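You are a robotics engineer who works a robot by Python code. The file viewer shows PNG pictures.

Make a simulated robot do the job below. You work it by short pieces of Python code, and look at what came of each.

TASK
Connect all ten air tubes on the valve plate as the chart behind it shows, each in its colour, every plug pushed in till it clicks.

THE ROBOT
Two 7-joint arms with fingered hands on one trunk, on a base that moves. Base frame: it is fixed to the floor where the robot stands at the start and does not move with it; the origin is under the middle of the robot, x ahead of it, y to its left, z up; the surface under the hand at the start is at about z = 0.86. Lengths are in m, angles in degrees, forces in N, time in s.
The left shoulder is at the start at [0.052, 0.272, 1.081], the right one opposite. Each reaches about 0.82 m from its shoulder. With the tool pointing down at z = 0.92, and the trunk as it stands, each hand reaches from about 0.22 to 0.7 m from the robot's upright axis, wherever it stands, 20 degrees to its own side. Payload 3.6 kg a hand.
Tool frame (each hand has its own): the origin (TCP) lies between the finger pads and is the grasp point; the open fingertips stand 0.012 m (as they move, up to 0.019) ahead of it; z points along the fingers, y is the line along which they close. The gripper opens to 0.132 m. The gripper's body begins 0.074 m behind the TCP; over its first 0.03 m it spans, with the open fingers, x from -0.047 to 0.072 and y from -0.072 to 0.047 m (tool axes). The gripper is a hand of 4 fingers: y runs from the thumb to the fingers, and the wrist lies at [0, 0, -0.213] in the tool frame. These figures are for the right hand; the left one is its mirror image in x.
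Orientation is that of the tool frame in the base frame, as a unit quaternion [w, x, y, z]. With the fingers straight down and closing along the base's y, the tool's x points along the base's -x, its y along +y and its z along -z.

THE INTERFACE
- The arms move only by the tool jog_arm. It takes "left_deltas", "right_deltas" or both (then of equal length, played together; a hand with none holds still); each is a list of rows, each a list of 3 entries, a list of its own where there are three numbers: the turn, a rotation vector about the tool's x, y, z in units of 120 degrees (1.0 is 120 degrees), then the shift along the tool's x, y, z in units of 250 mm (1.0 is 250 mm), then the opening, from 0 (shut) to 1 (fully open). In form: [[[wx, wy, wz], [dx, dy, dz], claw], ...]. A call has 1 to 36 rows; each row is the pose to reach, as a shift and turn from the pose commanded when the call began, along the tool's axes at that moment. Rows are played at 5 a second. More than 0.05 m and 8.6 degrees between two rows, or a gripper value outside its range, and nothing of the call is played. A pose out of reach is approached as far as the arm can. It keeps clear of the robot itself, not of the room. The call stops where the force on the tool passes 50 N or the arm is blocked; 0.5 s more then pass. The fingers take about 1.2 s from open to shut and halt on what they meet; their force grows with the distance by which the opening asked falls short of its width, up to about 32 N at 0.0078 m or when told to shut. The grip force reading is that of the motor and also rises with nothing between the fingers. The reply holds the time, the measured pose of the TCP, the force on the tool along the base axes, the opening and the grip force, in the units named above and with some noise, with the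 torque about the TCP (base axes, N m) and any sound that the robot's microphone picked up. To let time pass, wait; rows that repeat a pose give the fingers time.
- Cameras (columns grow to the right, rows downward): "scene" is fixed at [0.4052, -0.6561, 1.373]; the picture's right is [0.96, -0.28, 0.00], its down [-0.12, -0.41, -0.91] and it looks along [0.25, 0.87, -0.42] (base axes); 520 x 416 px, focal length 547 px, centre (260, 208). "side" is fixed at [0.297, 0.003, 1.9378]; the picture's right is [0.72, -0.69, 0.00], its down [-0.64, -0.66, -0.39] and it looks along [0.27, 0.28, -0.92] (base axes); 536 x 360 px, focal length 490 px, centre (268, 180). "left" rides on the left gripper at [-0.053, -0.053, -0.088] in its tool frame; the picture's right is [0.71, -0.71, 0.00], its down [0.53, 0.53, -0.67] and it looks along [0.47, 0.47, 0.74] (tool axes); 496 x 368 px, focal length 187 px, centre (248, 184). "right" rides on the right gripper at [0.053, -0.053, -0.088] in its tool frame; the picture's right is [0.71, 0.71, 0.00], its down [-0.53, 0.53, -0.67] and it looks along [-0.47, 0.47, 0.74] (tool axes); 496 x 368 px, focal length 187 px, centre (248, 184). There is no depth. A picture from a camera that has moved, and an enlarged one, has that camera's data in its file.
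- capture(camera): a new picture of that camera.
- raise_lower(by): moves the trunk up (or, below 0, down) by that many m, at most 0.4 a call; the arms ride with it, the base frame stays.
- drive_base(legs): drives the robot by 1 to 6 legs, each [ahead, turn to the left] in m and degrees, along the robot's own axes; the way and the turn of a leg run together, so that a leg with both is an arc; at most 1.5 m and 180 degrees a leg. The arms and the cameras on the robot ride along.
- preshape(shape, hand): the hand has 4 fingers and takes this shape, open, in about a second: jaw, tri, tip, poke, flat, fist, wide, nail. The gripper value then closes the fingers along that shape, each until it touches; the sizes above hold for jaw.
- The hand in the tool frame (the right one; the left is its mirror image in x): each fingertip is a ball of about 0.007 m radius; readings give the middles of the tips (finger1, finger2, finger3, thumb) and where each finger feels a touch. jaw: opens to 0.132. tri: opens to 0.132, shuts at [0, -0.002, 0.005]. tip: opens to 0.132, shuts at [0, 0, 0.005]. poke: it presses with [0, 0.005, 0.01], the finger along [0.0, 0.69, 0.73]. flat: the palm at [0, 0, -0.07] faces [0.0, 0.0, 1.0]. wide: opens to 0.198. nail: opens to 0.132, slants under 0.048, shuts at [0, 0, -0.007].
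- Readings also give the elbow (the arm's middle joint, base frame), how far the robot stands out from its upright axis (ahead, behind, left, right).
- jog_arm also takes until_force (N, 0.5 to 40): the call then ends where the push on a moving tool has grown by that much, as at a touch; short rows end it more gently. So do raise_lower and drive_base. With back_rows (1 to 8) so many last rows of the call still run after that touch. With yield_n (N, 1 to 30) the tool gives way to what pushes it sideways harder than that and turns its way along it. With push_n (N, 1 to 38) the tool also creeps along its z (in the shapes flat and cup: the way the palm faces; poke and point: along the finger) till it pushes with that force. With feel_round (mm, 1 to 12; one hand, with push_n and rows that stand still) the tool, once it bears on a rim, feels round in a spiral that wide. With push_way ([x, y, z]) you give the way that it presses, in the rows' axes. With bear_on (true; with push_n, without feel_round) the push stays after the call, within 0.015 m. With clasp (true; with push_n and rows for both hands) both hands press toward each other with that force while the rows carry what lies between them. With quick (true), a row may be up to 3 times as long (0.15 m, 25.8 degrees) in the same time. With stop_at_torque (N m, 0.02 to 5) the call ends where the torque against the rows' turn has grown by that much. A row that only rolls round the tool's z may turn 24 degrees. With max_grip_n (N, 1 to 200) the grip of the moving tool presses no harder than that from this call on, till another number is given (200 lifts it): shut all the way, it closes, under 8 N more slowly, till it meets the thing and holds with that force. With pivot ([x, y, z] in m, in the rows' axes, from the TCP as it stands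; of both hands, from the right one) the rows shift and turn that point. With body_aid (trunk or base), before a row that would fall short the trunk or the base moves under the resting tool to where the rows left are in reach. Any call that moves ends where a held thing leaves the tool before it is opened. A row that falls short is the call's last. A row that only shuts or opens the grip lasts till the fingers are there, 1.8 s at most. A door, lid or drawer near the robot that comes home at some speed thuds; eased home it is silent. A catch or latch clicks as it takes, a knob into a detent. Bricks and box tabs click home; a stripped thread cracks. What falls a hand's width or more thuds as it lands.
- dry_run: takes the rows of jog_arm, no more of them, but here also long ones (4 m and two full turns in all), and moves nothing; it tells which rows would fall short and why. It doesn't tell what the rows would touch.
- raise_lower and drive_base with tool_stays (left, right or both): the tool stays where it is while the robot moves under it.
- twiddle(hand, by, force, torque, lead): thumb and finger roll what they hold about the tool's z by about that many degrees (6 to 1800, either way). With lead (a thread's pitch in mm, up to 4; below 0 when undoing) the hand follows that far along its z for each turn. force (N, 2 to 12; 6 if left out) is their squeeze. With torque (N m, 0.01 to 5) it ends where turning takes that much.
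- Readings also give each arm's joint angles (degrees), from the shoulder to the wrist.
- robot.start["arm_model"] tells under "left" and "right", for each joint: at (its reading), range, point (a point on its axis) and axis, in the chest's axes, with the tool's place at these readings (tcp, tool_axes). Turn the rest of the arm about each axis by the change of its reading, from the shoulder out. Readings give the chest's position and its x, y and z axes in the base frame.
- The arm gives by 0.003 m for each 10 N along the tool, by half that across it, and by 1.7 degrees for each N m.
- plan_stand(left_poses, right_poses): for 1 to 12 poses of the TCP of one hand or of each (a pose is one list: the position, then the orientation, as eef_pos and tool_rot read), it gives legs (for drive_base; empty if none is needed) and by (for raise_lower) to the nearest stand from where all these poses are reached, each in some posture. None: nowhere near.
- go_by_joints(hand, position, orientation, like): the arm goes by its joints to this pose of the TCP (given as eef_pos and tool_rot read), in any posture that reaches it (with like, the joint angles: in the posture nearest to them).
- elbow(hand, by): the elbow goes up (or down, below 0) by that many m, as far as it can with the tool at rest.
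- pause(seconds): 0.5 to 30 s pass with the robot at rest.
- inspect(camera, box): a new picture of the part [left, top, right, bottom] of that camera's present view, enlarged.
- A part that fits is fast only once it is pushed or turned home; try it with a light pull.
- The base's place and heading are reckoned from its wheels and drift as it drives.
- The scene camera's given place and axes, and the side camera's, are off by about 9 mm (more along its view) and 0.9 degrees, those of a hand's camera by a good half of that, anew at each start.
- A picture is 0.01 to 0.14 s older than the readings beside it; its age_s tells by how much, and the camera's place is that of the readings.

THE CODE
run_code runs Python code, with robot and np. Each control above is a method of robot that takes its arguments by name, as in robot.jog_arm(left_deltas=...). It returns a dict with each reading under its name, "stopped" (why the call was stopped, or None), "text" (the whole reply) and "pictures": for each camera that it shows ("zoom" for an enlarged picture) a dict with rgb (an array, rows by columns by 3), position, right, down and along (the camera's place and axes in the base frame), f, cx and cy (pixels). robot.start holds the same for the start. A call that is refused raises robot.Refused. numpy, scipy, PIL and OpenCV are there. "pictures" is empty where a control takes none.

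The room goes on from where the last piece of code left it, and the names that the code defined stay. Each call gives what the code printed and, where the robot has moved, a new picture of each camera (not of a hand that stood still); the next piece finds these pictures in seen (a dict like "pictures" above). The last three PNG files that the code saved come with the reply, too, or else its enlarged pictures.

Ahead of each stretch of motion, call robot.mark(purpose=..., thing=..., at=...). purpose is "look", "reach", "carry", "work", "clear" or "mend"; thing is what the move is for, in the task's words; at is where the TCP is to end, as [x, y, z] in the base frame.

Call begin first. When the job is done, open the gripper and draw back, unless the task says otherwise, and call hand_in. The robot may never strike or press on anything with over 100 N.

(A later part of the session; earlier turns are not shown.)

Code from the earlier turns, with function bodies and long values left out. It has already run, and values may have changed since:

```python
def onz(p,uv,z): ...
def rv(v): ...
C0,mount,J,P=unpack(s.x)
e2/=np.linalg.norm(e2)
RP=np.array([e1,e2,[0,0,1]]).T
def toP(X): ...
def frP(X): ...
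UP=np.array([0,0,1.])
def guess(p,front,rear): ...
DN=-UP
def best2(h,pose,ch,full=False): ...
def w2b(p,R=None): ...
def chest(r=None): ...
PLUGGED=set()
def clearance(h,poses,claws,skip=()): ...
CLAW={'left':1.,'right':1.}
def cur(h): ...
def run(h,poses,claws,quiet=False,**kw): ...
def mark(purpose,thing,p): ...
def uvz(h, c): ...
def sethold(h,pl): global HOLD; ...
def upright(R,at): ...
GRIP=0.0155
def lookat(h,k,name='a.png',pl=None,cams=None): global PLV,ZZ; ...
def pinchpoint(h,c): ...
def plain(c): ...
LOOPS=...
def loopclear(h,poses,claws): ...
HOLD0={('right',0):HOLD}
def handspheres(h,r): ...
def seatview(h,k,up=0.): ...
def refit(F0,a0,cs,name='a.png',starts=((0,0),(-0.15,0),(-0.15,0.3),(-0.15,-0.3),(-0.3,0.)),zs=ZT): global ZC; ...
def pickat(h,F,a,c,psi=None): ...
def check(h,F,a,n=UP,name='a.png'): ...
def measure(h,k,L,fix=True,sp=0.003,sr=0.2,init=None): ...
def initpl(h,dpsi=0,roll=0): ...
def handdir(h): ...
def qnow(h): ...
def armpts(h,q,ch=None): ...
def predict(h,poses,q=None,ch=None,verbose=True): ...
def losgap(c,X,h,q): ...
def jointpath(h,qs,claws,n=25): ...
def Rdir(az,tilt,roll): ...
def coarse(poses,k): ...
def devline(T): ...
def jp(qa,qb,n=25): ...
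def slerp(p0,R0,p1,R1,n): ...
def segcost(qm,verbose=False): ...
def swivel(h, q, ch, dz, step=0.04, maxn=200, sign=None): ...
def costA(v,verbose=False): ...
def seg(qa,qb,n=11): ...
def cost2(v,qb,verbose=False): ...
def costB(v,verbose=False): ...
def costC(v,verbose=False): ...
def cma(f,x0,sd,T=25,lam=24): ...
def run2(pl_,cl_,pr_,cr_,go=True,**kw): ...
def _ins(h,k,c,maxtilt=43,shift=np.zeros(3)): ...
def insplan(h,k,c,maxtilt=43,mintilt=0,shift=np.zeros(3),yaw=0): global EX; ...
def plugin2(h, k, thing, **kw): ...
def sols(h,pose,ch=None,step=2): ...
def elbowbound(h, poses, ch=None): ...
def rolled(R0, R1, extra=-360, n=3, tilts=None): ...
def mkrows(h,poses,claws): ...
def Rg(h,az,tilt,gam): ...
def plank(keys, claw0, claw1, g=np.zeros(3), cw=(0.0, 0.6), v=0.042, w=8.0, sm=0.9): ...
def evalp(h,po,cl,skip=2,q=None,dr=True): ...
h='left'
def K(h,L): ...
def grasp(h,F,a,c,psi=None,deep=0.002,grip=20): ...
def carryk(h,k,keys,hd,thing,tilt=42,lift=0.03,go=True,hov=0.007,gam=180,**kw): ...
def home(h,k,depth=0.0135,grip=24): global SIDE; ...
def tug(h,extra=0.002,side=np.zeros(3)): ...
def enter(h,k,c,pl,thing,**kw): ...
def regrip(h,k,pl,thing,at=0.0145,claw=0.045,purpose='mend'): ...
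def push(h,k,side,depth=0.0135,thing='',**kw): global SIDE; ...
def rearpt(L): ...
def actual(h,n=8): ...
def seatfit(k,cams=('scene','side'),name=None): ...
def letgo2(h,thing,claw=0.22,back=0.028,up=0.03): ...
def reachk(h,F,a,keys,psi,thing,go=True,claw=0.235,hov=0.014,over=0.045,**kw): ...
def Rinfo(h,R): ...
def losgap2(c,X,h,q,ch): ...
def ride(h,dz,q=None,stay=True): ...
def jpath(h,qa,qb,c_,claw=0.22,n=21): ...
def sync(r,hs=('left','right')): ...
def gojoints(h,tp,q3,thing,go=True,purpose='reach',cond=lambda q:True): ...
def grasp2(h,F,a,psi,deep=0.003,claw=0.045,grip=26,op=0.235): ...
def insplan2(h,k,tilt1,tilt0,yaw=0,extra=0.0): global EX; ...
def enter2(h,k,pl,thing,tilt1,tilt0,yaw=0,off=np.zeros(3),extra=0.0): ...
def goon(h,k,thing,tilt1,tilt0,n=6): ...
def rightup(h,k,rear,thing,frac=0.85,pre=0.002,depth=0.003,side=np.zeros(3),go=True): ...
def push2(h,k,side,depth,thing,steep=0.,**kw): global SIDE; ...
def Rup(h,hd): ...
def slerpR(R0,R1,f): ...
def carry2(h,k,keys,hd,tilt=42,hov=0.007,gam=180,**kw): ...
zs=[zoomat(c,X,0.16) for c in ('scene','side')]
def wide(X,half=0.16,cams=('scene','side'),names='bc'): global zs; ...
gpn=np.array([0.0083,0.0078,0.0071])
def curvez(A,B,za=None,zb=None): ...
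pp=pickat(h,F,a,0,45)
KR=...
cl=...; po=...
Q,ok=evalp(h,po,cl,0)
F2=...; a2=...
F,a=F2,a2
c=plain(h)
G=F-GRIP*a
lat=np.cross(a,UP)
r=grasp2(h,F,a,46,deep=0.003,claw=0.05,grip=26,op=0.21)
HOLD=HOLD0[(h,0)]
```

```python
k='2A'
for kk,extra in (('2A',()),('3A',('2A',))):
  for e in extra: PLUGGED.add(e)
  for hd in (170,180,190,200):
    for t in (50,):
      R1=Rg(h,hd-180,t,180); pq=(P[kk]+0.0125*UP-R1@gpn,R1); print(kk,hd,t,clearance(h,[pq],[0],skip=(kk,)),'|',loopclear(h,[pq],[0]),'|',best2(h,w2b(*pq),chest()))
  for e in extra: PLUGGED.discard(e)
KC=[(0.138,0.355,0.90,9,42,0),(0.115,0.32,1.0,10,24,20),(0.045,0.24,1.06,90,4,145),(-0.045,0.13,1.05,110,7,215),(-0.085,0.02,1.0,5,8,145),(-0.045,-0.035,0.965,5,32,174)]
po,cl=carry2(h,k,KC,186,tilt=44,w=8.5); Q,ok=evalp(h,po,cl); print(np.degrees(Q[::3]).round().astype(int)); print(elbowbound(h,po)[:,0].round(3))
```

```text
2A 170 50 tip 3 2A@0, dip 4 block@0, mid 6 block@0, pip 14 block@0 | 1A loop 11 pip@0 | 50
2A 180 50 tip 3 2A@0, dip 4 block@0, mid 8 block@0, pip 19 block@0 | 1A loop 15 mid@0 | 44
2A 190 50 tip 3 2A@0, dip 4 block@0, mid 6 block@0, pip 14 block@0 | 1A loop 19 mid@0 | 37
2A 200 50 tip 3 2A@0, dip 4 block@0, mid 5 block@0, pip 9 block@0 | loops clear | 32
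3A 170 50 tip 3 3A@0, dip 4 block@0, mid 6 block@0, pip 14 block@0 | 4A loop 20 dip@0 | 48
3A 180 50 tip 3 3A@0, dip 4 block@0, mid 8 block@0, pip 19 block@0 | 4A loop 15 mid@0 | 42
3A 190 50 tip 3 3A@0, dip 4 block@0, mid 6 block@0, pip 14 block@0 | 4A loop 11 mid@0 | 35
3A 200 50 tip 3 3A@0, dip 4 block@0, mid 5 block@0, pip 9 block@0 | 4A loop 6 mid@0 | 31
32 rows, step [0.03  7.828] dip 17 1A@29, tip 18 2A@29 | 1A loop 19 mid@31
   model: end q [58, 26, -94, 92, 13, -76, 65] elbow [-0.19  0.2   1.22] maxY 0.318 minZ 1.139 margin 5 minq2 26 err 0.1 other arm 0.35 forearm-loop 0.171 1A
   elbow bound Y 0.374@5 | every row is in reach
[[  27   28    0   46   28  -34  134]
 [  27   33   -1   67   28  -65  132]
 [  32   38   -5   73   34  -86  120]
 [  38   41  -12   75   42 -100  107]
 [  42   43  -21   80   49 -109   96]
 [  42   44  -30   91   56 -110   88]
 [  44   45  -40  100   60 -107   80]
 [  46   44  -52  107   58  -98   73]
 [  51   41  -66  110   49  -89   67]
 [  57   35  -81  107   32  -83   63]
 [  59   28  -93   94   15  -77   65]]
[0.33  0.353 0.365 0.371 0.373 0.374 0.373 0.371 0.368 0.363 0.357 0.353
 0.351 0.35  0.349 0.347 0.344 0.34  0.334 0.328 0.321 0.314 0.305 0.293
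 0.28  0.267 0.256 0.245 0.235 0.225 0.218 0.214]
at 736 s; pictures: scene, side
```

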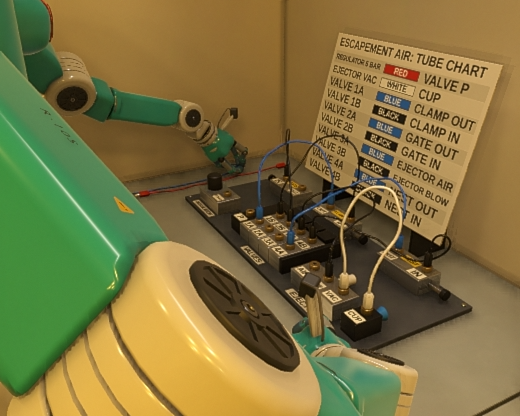

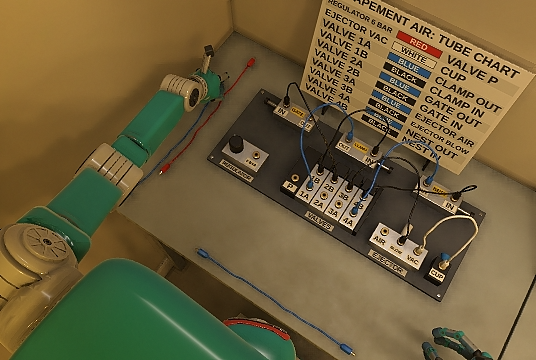

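```python
KC=[(0.143,0.351,0.893,9,37,0),(0.138,0.30,0.975,10,15,22),(0.062,0.215,1.03,90,3,145),(-0.04,0.115,1.025,110,5,215),(-0.08,0.015,0.99,5,10,145),(-0.045,-0.035,0.962,4,32,174)]
po,cl=carry2(h,k,KC,184,tilt=44,w=8.5); Q,ok=evalp(h,po,cl); print(np.degrees(Q[::3]).round().astype(int)); print(elbowbound(h,po)[:,0].round(3))
```

```text
32 rows, step [0.024 7.846] dip 17 1A@29, tip 18 2A@29 | 1A loop 18 mid@31
   model: end q [56, 27, -92, 93, 12, -75, 63] elbow [-0.19  0.21  1.22] maxY 0.305 minZ 1.148 margin 9 minq2 27 err 0.1 other arm 0.35 forearm-loop 0.170 1A
   elbow bound Y 0.334@2 | every row is in reach
[[  30   28   -1   42   30  -34  133]
 [  35   32   -4   51   30  -63  129]
 [  43   35  -11   53   35  -82  118]
 [  43   37  -17   63   41  -95  106]
 [  43   38  -24   74   47 -104   96]
 [  41   41  -31   87   53 -106   87]
 [  42   42  -40   97   57 -105   79]
 [  44   42  -52  105   54  -97   73]
 [  49   39  -65  109   46  -89   66]
 [  56   35  -80  107   31  -83   61]
 [  57   29  -91   95   13  -76   62]]
[0.318 0.331 0.334 0.331 0.325 0.319 0.319 0.322 0.325 0.325 0.325 0.325
 0.327 0.33  0.332 0.332 0.331 0.329 0.326 0.321 0.314 0.307 0.299 0.289
 0.277 0.265 0.255 0.245 0.237 0.229 0.223 0.219]
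at 738 s; pictures: scene, side
```

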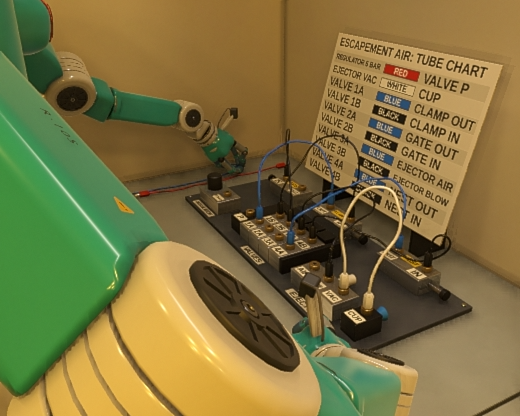

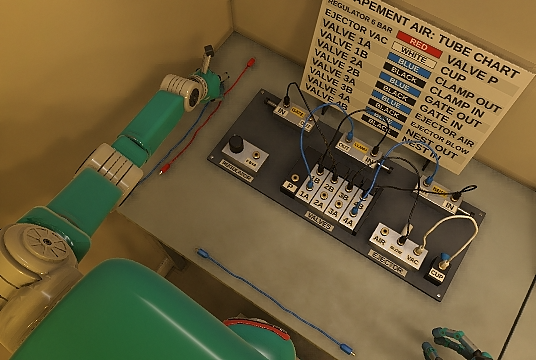

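```python
mark('carry','blue tube to VALVE 2A',po[-1][0]); r=run(h,po,cl); print('   tips',r[h+'_fingertips']); pa,Ra=actual(h); print('actual-cmd',((pa-cur(h)[0])@RP*1000).round(1)); lookat(h,k); wide(frP((-0.05,0.12,0.9)),0.2)
```

```text
t 745.6 stop None | F [-0.6  0.3  0.5] w 0.0204 grip 25.9 | q [48.3, 26.7, -82.0, 92.5, 6.8, -76.6, 53.3] elbow [-0.22  0.22  1.19]
   > left_touch: [-, [0.0031, 0.0117, 0.007], [0.0099, 0.0034, 0.0079], -]
   > left joints allow a turn about the tool's z of: [290.0, -180.0]
   cmd-aim mm [ 0.4 -0.1 -0.2] read-cmd [ 0.1 -0.4  1.1]
   tips [[-0.0015, -0.0009, -0.0032], [-0.0003, 0.0141, 0.0026], [0.0122, -0.001, 0.0024], [0.0, -0.0069, -0.0003]]
actual-cmd [ 0.6 -0.7  0.5]
at 749 s; pictures: scene, left, side, a.png, b.png, c.png
```

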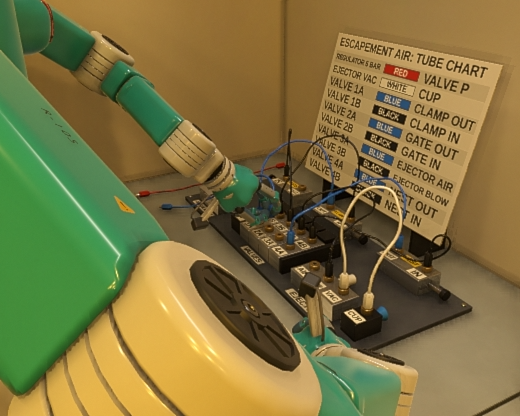

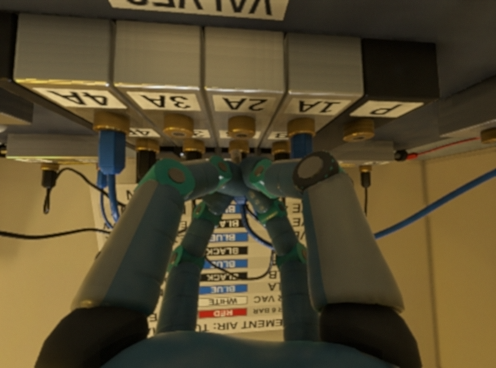

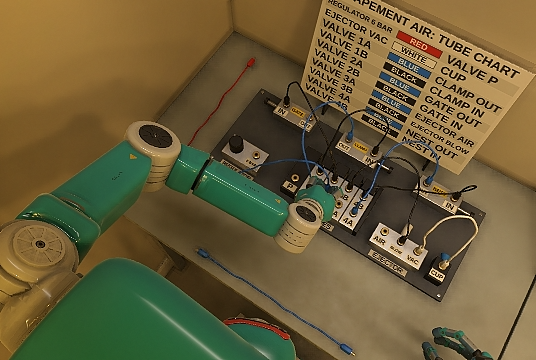

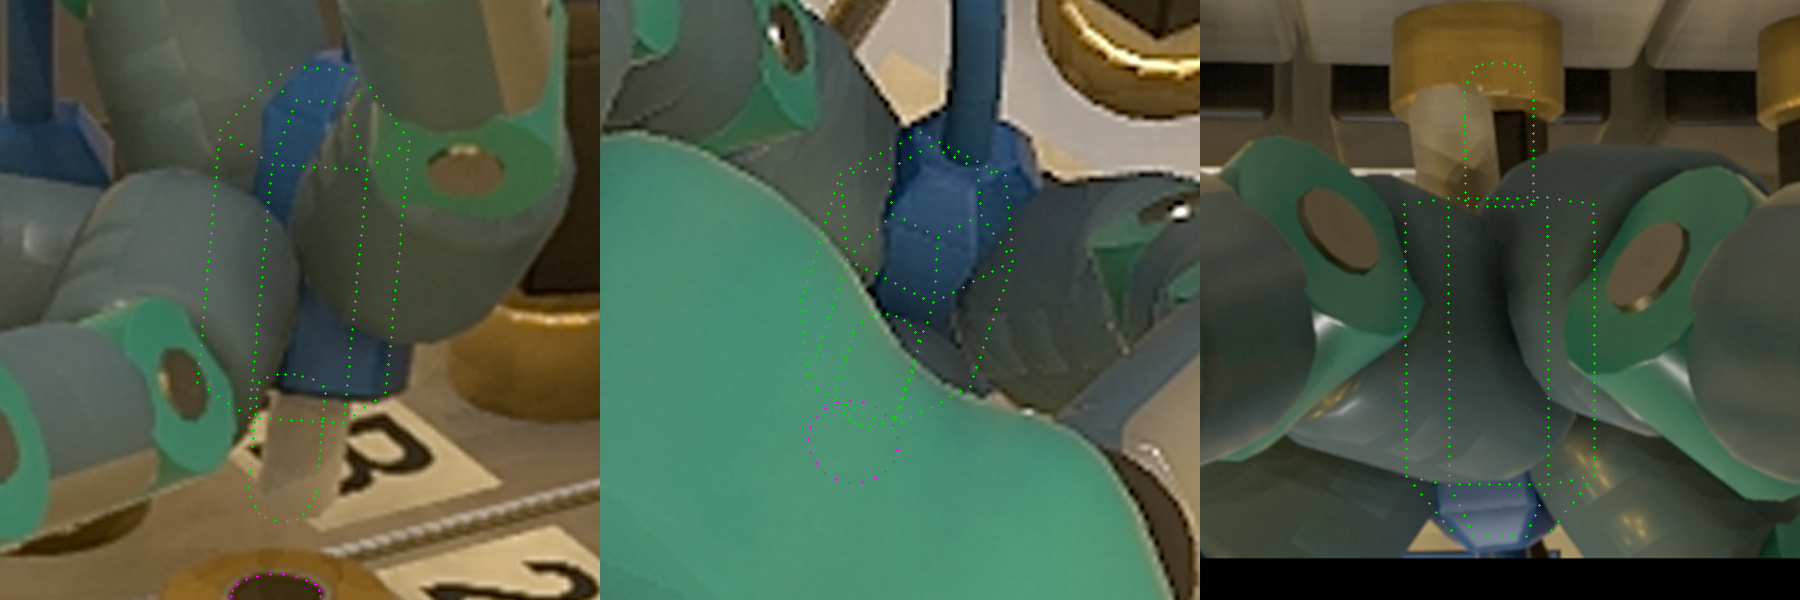

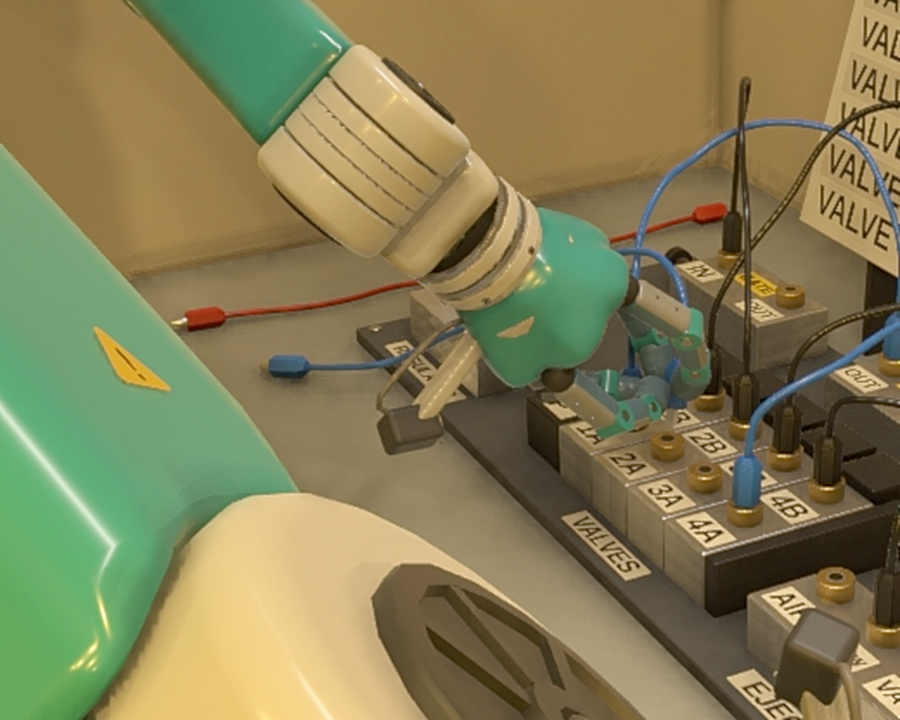

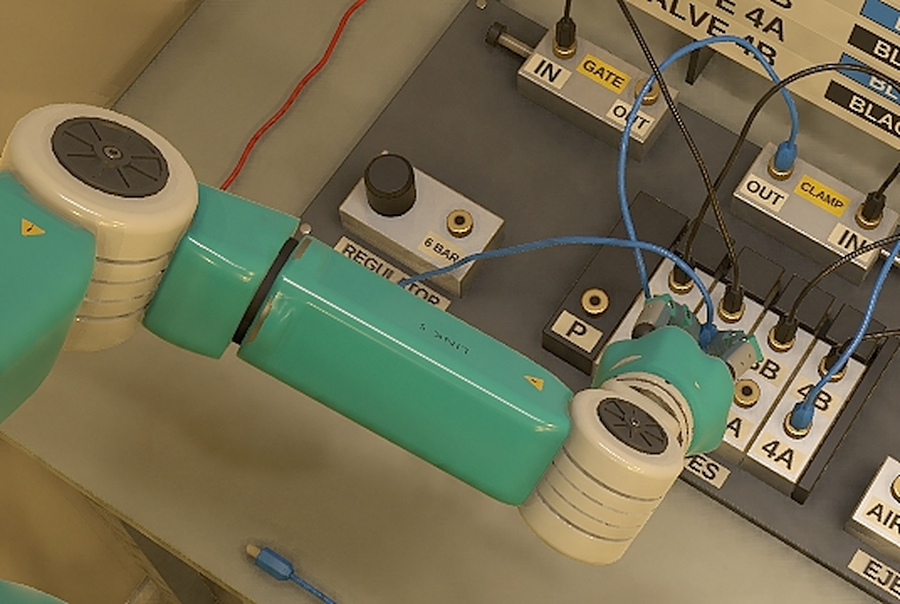

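```python
pl=measure(h,k,[('pinsil',(293,495)),('pinsil',(260,470)),('pinsil',(343,440)),('front',(282,390)),('front',(378,397)),('front',(406,388)),('sil',(322,52)),('rearc',(972,140)),('sil',(900,123)),('sil',(1038,180)),('pinsil',(1410,125)),('pinsil',(1493,125)),('pinsil',(1450,85)),('rear',(1471,543)),('rear',(1527,541))],init=initpl(h,6,0))
def holdinfo(h,k,pl,yws=(-6,0,6),ts=(46,50,54)):
    sethold(h,pl); u_,v_,z_=uvz(h,0); print('psi %.1f side %.1f'%(np.degrees(np.arctan2(HOLD[1]@u_,HOLD[1]@z_)),np.degrees(np.arcsin(HOLD[1]@v_))))
    gp_,m_=pinchpoint(h,0); Lp=np.linalg.norm(HOLD[0]-gp_); Ru=upright(cur(h)[1],HOLD[1]); print(Lp.round(4),gp_.round(4),m_.round(4),Rinfo(h,Ru))
    ax=np.cross(Ru[:,2],DN); ax/=np.linalg.norm(ax); t_=Rinfo(h,Ru)[1]
    for yw in yws:
      for t in ts:
        R1=rv(UP*np.radians(yw))@rv(ax*np.radians(t_-t))@Ru; pp=(P[k]+(Lp-0.010)*UP-R1@gp_,R1); print(yw,t,Rinfo(h,R1),clearance(h,[pp],[0],skip=(k,)),'|',loopclear(h,[pp],[0]))
holdinfo(h,k,pl)
```

```text
ports ['P', '2A', '3A'] shift [ 0.2 -0.3  0.3] [ 0.8 -0.3  0.9] res px 1.9
res [-1.3  0.4  0.3  0.   0.1 -0.2  0.4  0.2  0.1  0.1 -0.4 -0.4  0.  -0.3
  0.7  0.3  0.1  0.2  0.6 -0.3  0.5] tip sd mm [0.3 0.3 0.2]
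tip - port mm [-0.6 -3.8  9. ] axis [-0.258 -0.12  -0.959]
psi 59.5 side -5.8
0.0229 [0.0069 0.0088 0.0062] [0.006  0.0066 0.0025] [  8.  60. 187.]
-6 46 [  2.  46. 187.] tip 3 2A@0, dip 5 block@0, mid 10 block@0 | 1A loop 13 mid@0
-6 50 [  2.  50. 187.] tip 2 2A@0, dip 3 block@0, mid 7 block@0, pip 18 block@0 | 1A loop 14 mid@0
-6 54 [  2.  54. 187.] tip 1 2A@0, dip 1 block@0, mid 4 block@0, pip 16 block@0 | 1A loop 15 mid@0
0 46 [  8.  46. 187.] tip 3 2A@0, dip 5 block@0, mid 9 block@0, pip 18 block@0 | 1A loop 15 mid@0
0 50 [  8.  50. 187.] tip 2 2A@0, dip 3 block@0, mid 6 block@0, pip 16 block@0 | 1A loop 17 mid@0
0 54 [  8.  54. 187.] tip 1 2A@0, dip 1 block@0, mid 3 block@0, pip 13 block@0 | 1A loop 18 mid@0
6 46 [ 14.  46. 187.] tip 3 2A@0, dip 5 block@0, mid 7 block@0, pip 16 block@0 | 1A loop 18 mid@0
6 50 [ 14.  50. 187.] tip 2 2A@0, dip 3 block@0, mid 4 block@0, pip 13 block@0 | 1A loop 19 mid@0
6 54 [ 14.  54. 187.] tip 1 2A@0, dip 1 block@0, mid 1 block@0, pip 10 block@0 | loops clear
at 752 s; pictures: a.png
```

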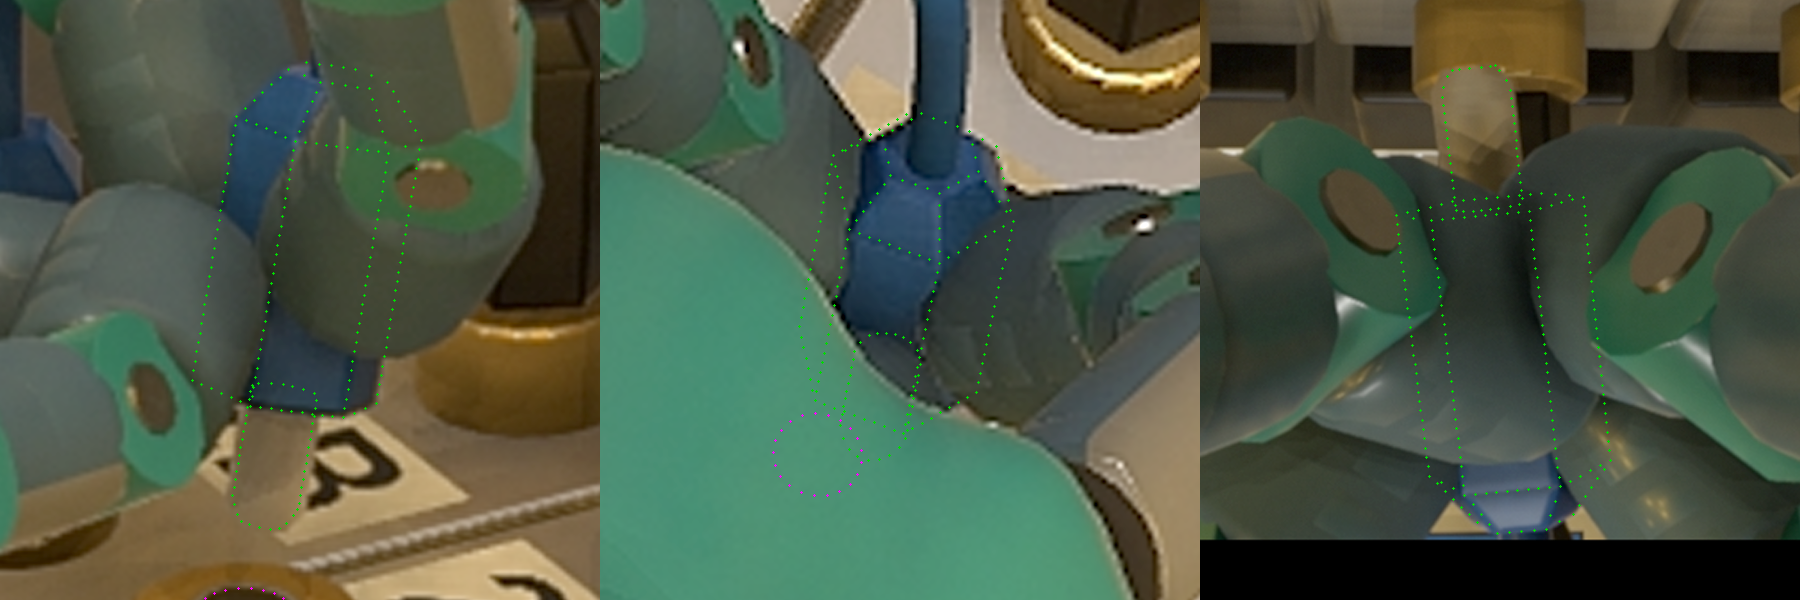

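```python
r=enter2(h,k,pl,'blue tube plug into VALVE 2A',51,53,yaw=-4); pa,Ra=actual(h); print('actual-cmd',((pa-cur(h)[0])@RP*1000).round(1))
```

```text
lever 0.0229 hand tilt 59.7 left to the hole 8.7
13 seated: tip 1 2A@13, dip 2 block@13, mid 6 block@13, pip 17 block@13 | 1A loop 15 mid@13 | every row is in reach
t 756.9 stop None | F [3.7 2.  4.6] w 0.0204 grip 26.0 | q [46.7, 25.1, -87.1, 90.1, -4.2, -77.3, 54.2] elbow [-0.23  0.21  1.18]
   > left_touch: [-, [0.0033, 0.0118, 0.0073], [0.0106, 0.0042, 0.0066], -]
   > left joints allow a turn about the tool's z of: [280.0, -180.0]
   cmd-aim mm [-0.2 -0.1 -0. ] read-cmd [ 0.9 -0.3  2.7]
F toward hand -3.8, sideways -1.7
actual-cmd [3.3 0.1 1.8]
at 760 s; pictures: scene, left, side, a.png
```

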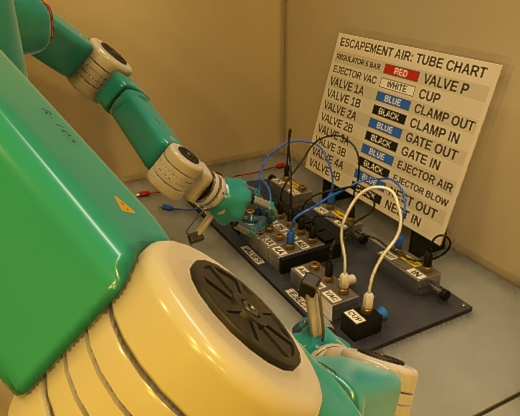

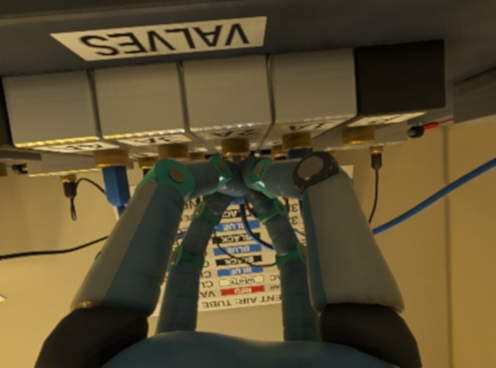

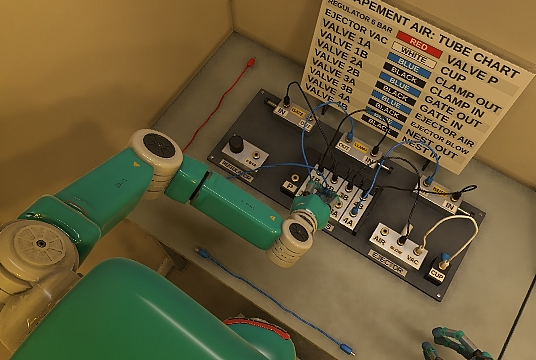

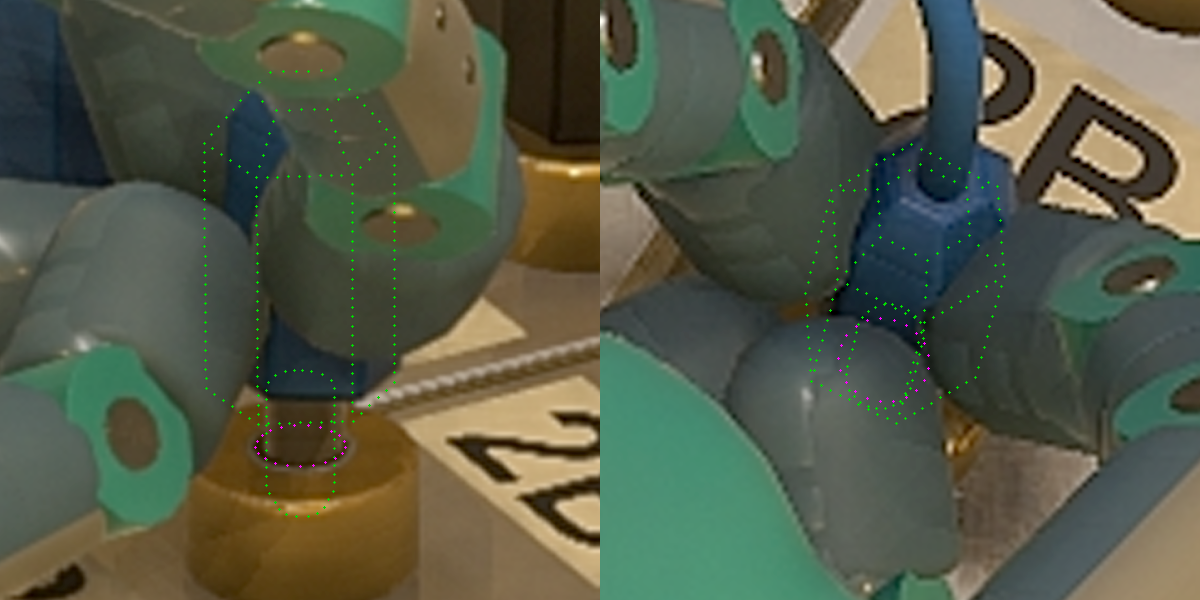

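```python
CLAW[h]=0; r=push2(h,k,0.0008*handdir(h)+0.0005*e2,0.013,'blue tube plug into VALVE 2A',0,max_grip_n=200); seatview(h,k)
```

```text
t 762.1 stop None | F [ 2.7  0.6 17.2] w 0.0206 grip 31.5 | q [45.8, 24.4, -87.3, 88.3, -5.9, -76.1, 55.1] elbow [-0.23  0.21  1.17]
   > left_touch: [-, [0.003, 0.0119, 0.0066], [0.0104, 0.0034, 0.0078], -]
   > left joints allow a turn about the tool's z of: [280.0, -180.0]
   > heard: snap
   cmd-aim mm [ 0.2  0.  -0. ] read-cmd [ 2.4 -0.7  8.7]
   tips [[-0.0004, -0.0006, -0.0043], [-0.0003, 0.0141, 0.0026], [0.0122, -0.001, 0.0024], [0.0, -0.0069, -0.0003]] F toward hand -2.7
at 763 s; pictures: scene, left, side, a.png
```

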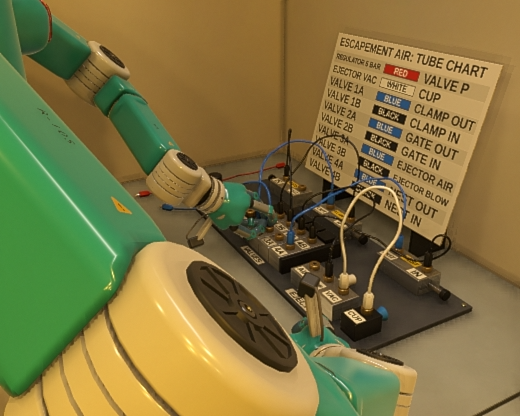

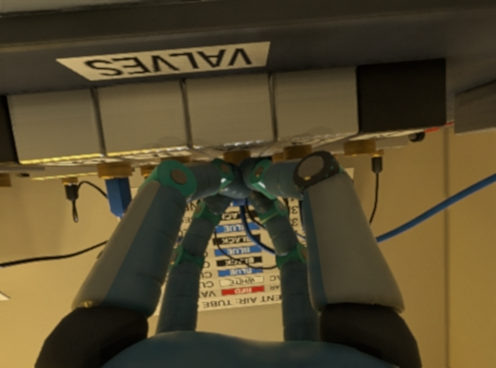

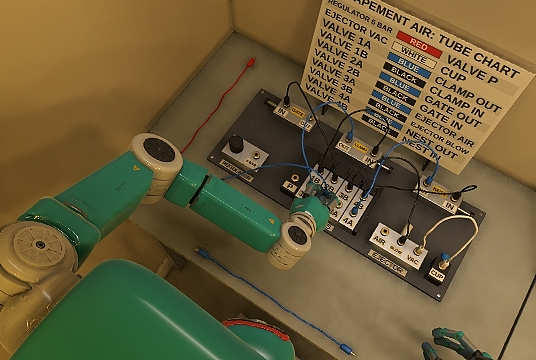

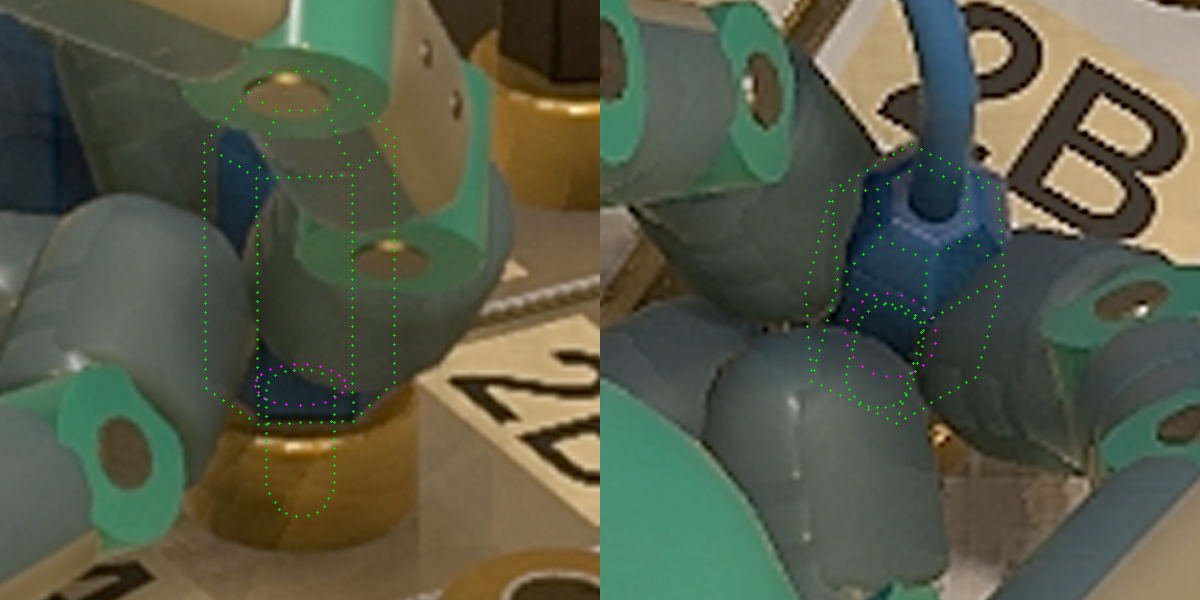

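```python
PLUGGED.add('2A'); r=letgo2(h,'blue tube at VALVE 2A',claw=0.2,back=0.045,up=0.035); seatfit('2A',name='a.png')
wide(frP((-0.06,0.12,0.9)),0.16)
```

```text
t 765.8 stop None | F [ 0.7  1.2 -0.1] w 0.0262 grip 0.0 | q [45.8, 27.4, -87.7, 102.9, -4.6, -87.5, 54.0] elbow [-0.23  0.23  1.18]
   > left joints allow a turn about the tool's z of: [200.0, -180.0]
   cmd-aim mm [-0.4 -0.   0.2] read-cmd [ 0.4 -0.4  1.3]
2A height mm 0.13 lean deg [2.3 0. ] off [-0.11 -0.05] score 0.49
at 766 s; pictures: scene, left, side, a.png, b.png, c.png
```

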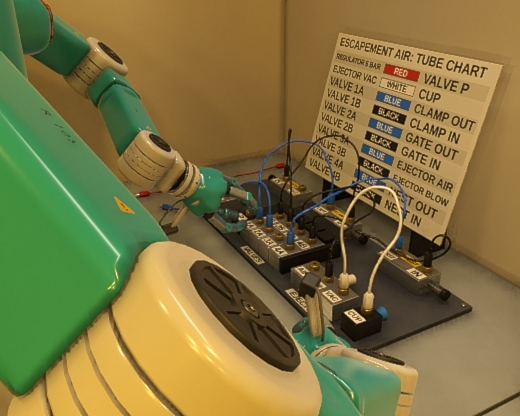

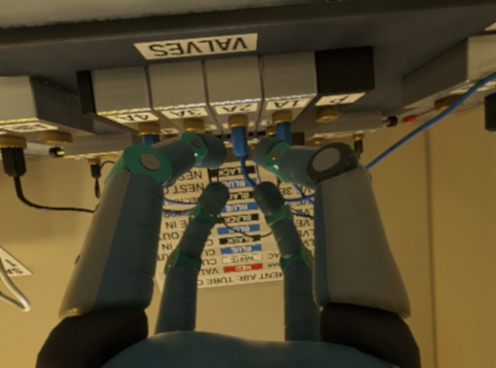

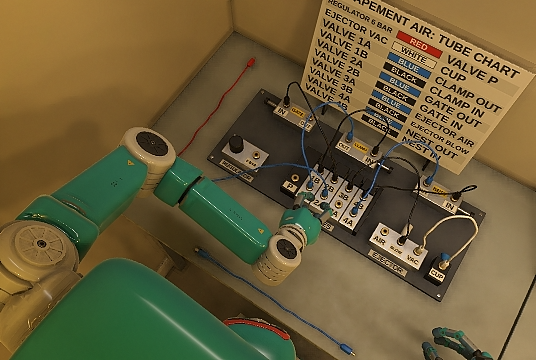

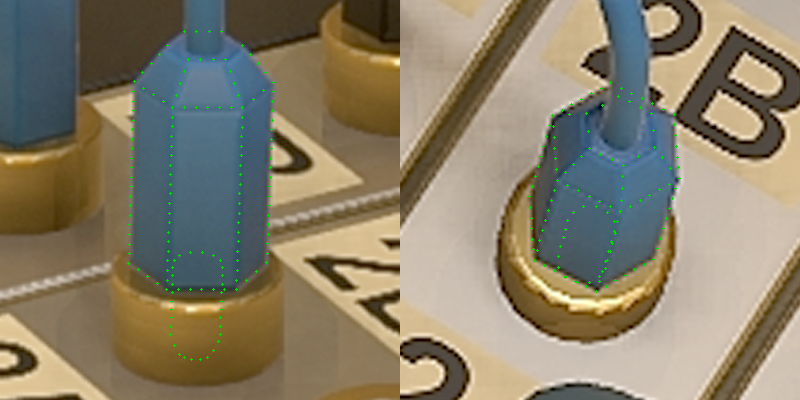

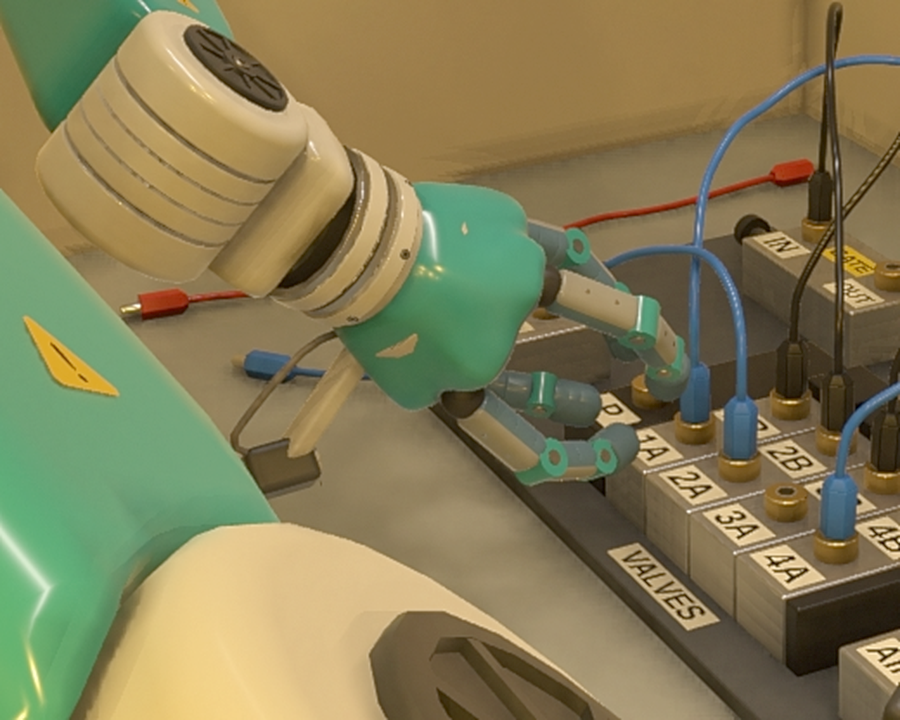

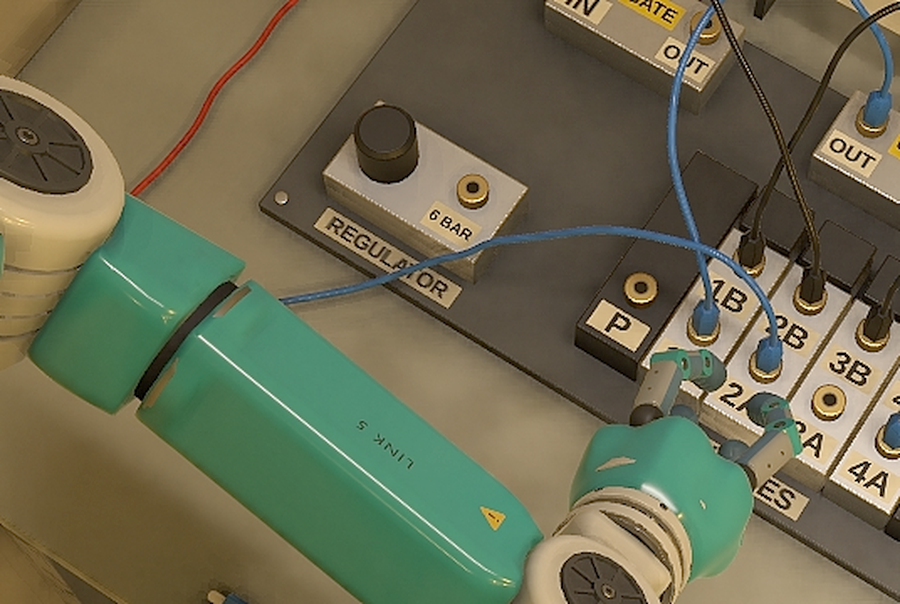

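```python
z=zs[0]; Ff,yw=guess(z,np.array([247,363])*z['k'],np.array([291,370])*z['k']); F,a,n=refit(Ff,np.array([np.cos(yw),np.sin(yw),0]),('scene',))
for psi in (45,50):
    pp=pickat(h,F,a,0,psi); print(psi,clearance(h,[pp],[0.235]),'|',loopclear(h,[pp],[0.235]),'|',best2(h,w2b(*pp),chest(),True),elbowbound(h,[pp]).round(3))
print(toP(cur(h)[0]).round(3),Rinfo(h,cur(h)[1]))
```

```text
front [-0.1172  0.2306  0.8662] yaw 125.7 pitch -0.9 roll -0.6 score 0.351
45 tip 0 table@0, dip 1 table@0, pip 3 block@0, mid 4 block@0, palm 13 block@0, prox 16 block@0 | loops clear | (30, array([  64,   30, -114,   58,   91,  -84,  -51]), array([-0.18,  0.22,  1.25])) [[0.243 1.102]]
50 tip 0 table@0, dip 3 table@0, mid 6 block@0, pip 7 block@0, palm 16 block@0, prox 18 block@0 | loops clear | (32, array([  65,   34, -114,   65,   90,  -79,  -48]), array([-0.18,  0.24,  1.27])) [[0.265 1.095]]
[-0.058 -0.039  0.952] [  4.  51. 187.]
at 766 s; pictures: a.png
```

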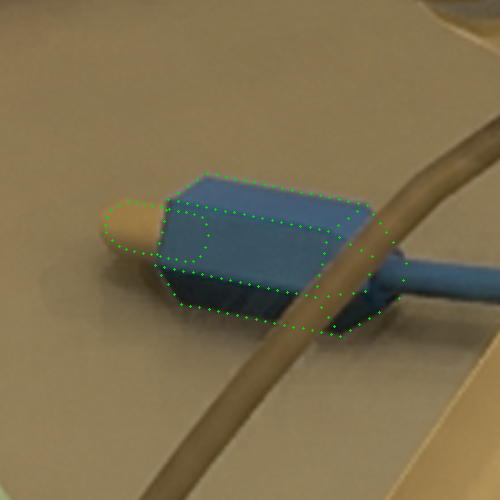

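```python
LOOPS['tmp']=np.array([frP(x) for x in [(0,-0.038,0.935),(0.003,-0.03,0.97),(0.005,0.0,0.985),(0.0,0.05,0.975),(-0.015,0.10,0.94),(-0.035,0.135,0.91)]])
KR=[(-0.088,-0.01,0.975,0,32,190),(-0.105,0.065,0.975,10,3,218),(-0.115,0.165,0.95,125,24,-5)]
po,Q=reachk(h,F,a,KR,45,'free plug of the blue 2A tube',go=False,w=8.3); print(np.degrees(Q[::3]).round().astype(int))
```

```text
17 rows, step [0.022 7.649] tip 14 table@16, palm 14 block@16, mid 14 block@16, dip 15 table@16, pip 17 block@16, prox 20 block@16 | loops clear
   model: end q [59, 34, -100, 62, 79, -93, -50] elbow [-0.19  0.24  1.24] maxY 0.321 minZ 1.181 margin 21 minq2 29 err 0.0 other arm 0.35 forearm-loop 0.049 1A
   elbow bound Y 0.323@8 | every row is in reach
[[ 46  29 -87 105  -1 -87  51]
 [ 48  41 -78 115  26 -81  34]
 [ 52  49 -75 111  54 -76   9]
 [ 56  51 -80 102  70 -81 -15]
 [ 60  47 -89  89  76 -88 -34]
 [ 60  36 -99  66  80 -94 -48]]
at 766 s; pictures: scene, side
```

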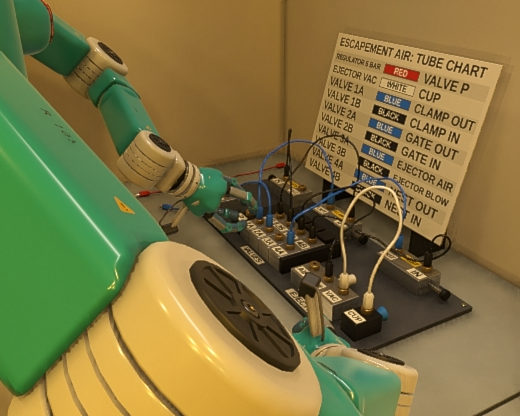

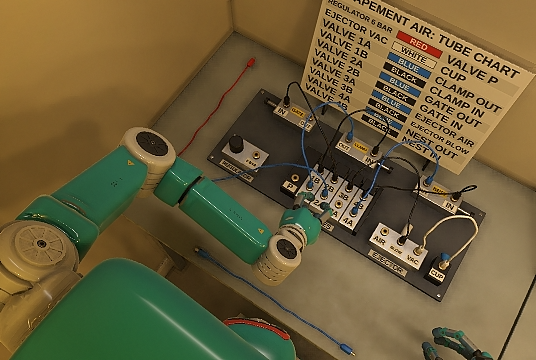

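```python
r=reachk(h,F,a,KR,45,'free plug of the blue 2A tube',w=8.3); F2,a2,n2=refit(F,a,('scene',h),name='b.png'); F3,a3=check(h,F2,a2,n2)
```

```text
17 rows, step [0.022 7.649] tip 14 table@16, palm 14 block@16, mid 14 block@16, dip 15 table@16, pip 17 block@16, prox 20 block@16 | loops clear
   model: end q [59, 34, -100, 62, 79, -93, -50] elbow [-0.19  0.24  1.24] maxY 0.321 minZ 1.181 margin 21 minq2 29 err 0.0 other arm 0.35 forearm-loop 0.049 1A
   elbow bound Y 0.323@8 | every row is in reach
t 769.7 stop None | F [-0.2  0.5 -0.9] w 0.0298 grip 0.1 | q [58.1, 34.8, -97.3, 63.2, 77.5, -94.0, -49.2] elbow [-0.19  0.25  1.24]
   > left joints allow a turn about the tool's z of: [120.0, -230.0]
   cmd-aim mm [-0.1  0.1 -0. ] read-cmd [-0.1  0.8  0.7]
front [-0.118   0.2305  0.8667] yaw 127.6 pitch 1.0 roll 3.3 score 0.312
   moved mm [-0.1  0.   0. ] deg 0.1 score 0.347
at 770 s; pictures: scene, left, side, b.png, a.png
```

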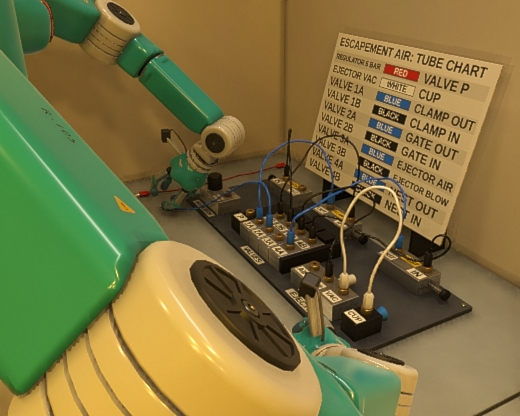

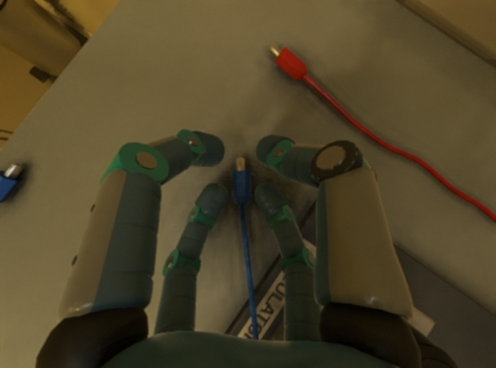

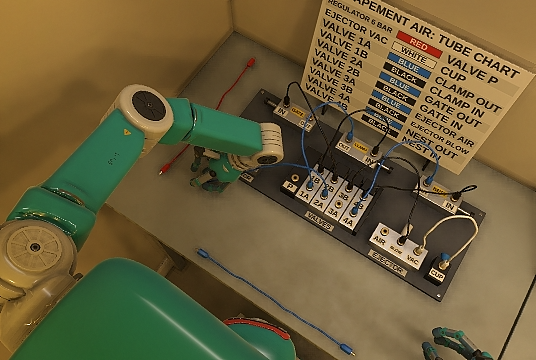

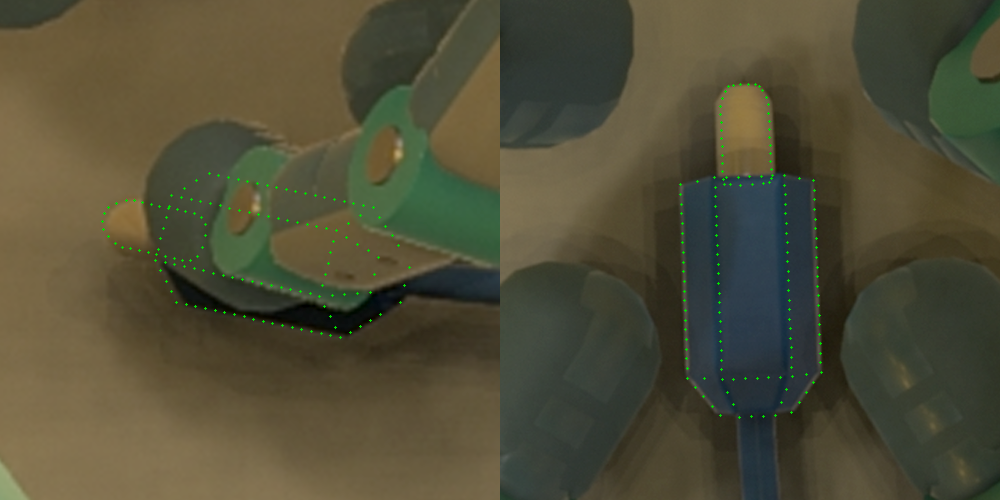

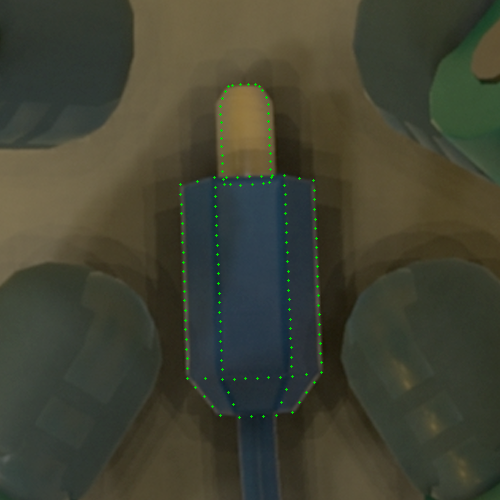

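```python
F,a=F3,a3; r=grasp2(h,F,a,45,deep=0.003,claw=0.05,grip=26,op=0.22); HOLD=HOLD0[(h,0)]; k='GOUT'; LOOPS.pop('tmp')
for hd in (135,145,155,165,175):
    for t in (45,51):
      R1=Rg(h,hd-180,t,180); pq=(P[k]+0.0125*UP-R1@gpn,R1); print(hd,t,clearance(h,[pq],[0],skip=(k,)),'|',loopclear(h,[pq],[0]),'|',best2(h,w2b(*pq),chest()),elbowbound(h,[pq]).round(3))
```

```text
t 781.9 stop None | F [ 1.2 -1.1  4.7] w 0.0215 grip 25.5 | q [56.2, 31.9, -96.8, 56.9, 77.6, -92.6, -50.7] elbow [-0.2   0.23  1.23]
   > left_touch: [-, [0.0027, 0.0122, 0.0077], [0.0113, 0.0028, 0.0075], -]
   > left joints allow a turn about the tool's z of: [120.0, -230.0]
   cmd-aim mm [ 0.1 -0.3  0.2] read-cmd [0.2 0.6 1.1]
   tips [[0.0, -0.0001, -0.004], [0.0002, 0.0122, 0.0033], [0.0122, -0.0003, 0.0032], [0.0001, -0.0087, 0.0002]]
135 45 pip 3 GIN@0, tip 4 GOUT@0, dip 6 block@0, mid 9 block@0, prox 13 GIN@0 | 2B loop 7 palm@0 | 35 [[0.249 1.158]]
135 51 tip 2 GOUT@0, pip 3 GIN@0, dip 3 block@0, mid 4 block@0, prox 14 GIN@0 | 2B loop 13 prox@0 | 33 [[0.249 1.155]]
145 45 tip 4 GOUT@0, dip 6 block@0, mid 9 block@0, pip 11 block@0 | 2B loop 16 palm@0 | 47 [[0.267 1.134]]
145 51 tip 2 GOUT@0, dip 3 block@0, mid 4 block@0, pip 5 block@0, cam 17 block@0 | 2B loop 18 prox@0 | 47 [[0.27  1.128]]
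155 45 tip 4 GOUT@0, dip 6 block@0, mid 9 block@0, pip 12 block@0, cam 16 block@0 | loops clear | 54 [[0.271 1.12 ]]
155 51 tip 2 GOUT@0, dip 3 block@0, mid 4 block@0, pip 6 block@0, cam 7 block@0 | loops clear | 54 [[0.275 1.113]]
165 45 tip 4 GOUT@0, dip 6 block@0, mid 9 block@0, cam 12 block@0, pip 15 block@0 | 1A loop 18 palm@0 | 58 [[0.267 1.113]]
165 51 cam 1 block@0, tip 2 GOUT@0, dip 3 block@0, mid 4 block@0, pip 10 block@0 | loops clear | 58 [[0.27  1.106]]
175 45 tip 4 GOUT@0, dip 6 block@0, mid 10 block@0, pip 13 block@0, cam 17 block@0 | 1A loop 11 body@0, 2B loop 18 palm@0 | 58 [[0.255 1.111]]
175 51 tip 2 GOUT@0, dip 3 block@0, mid 6 block@0, cam 8 block@0, pip 8 block@0 | 1A loop 17 body@0 | 58 [[0.257 1.103]]
at 783 s; pictures: scene, left, side, a.png
```

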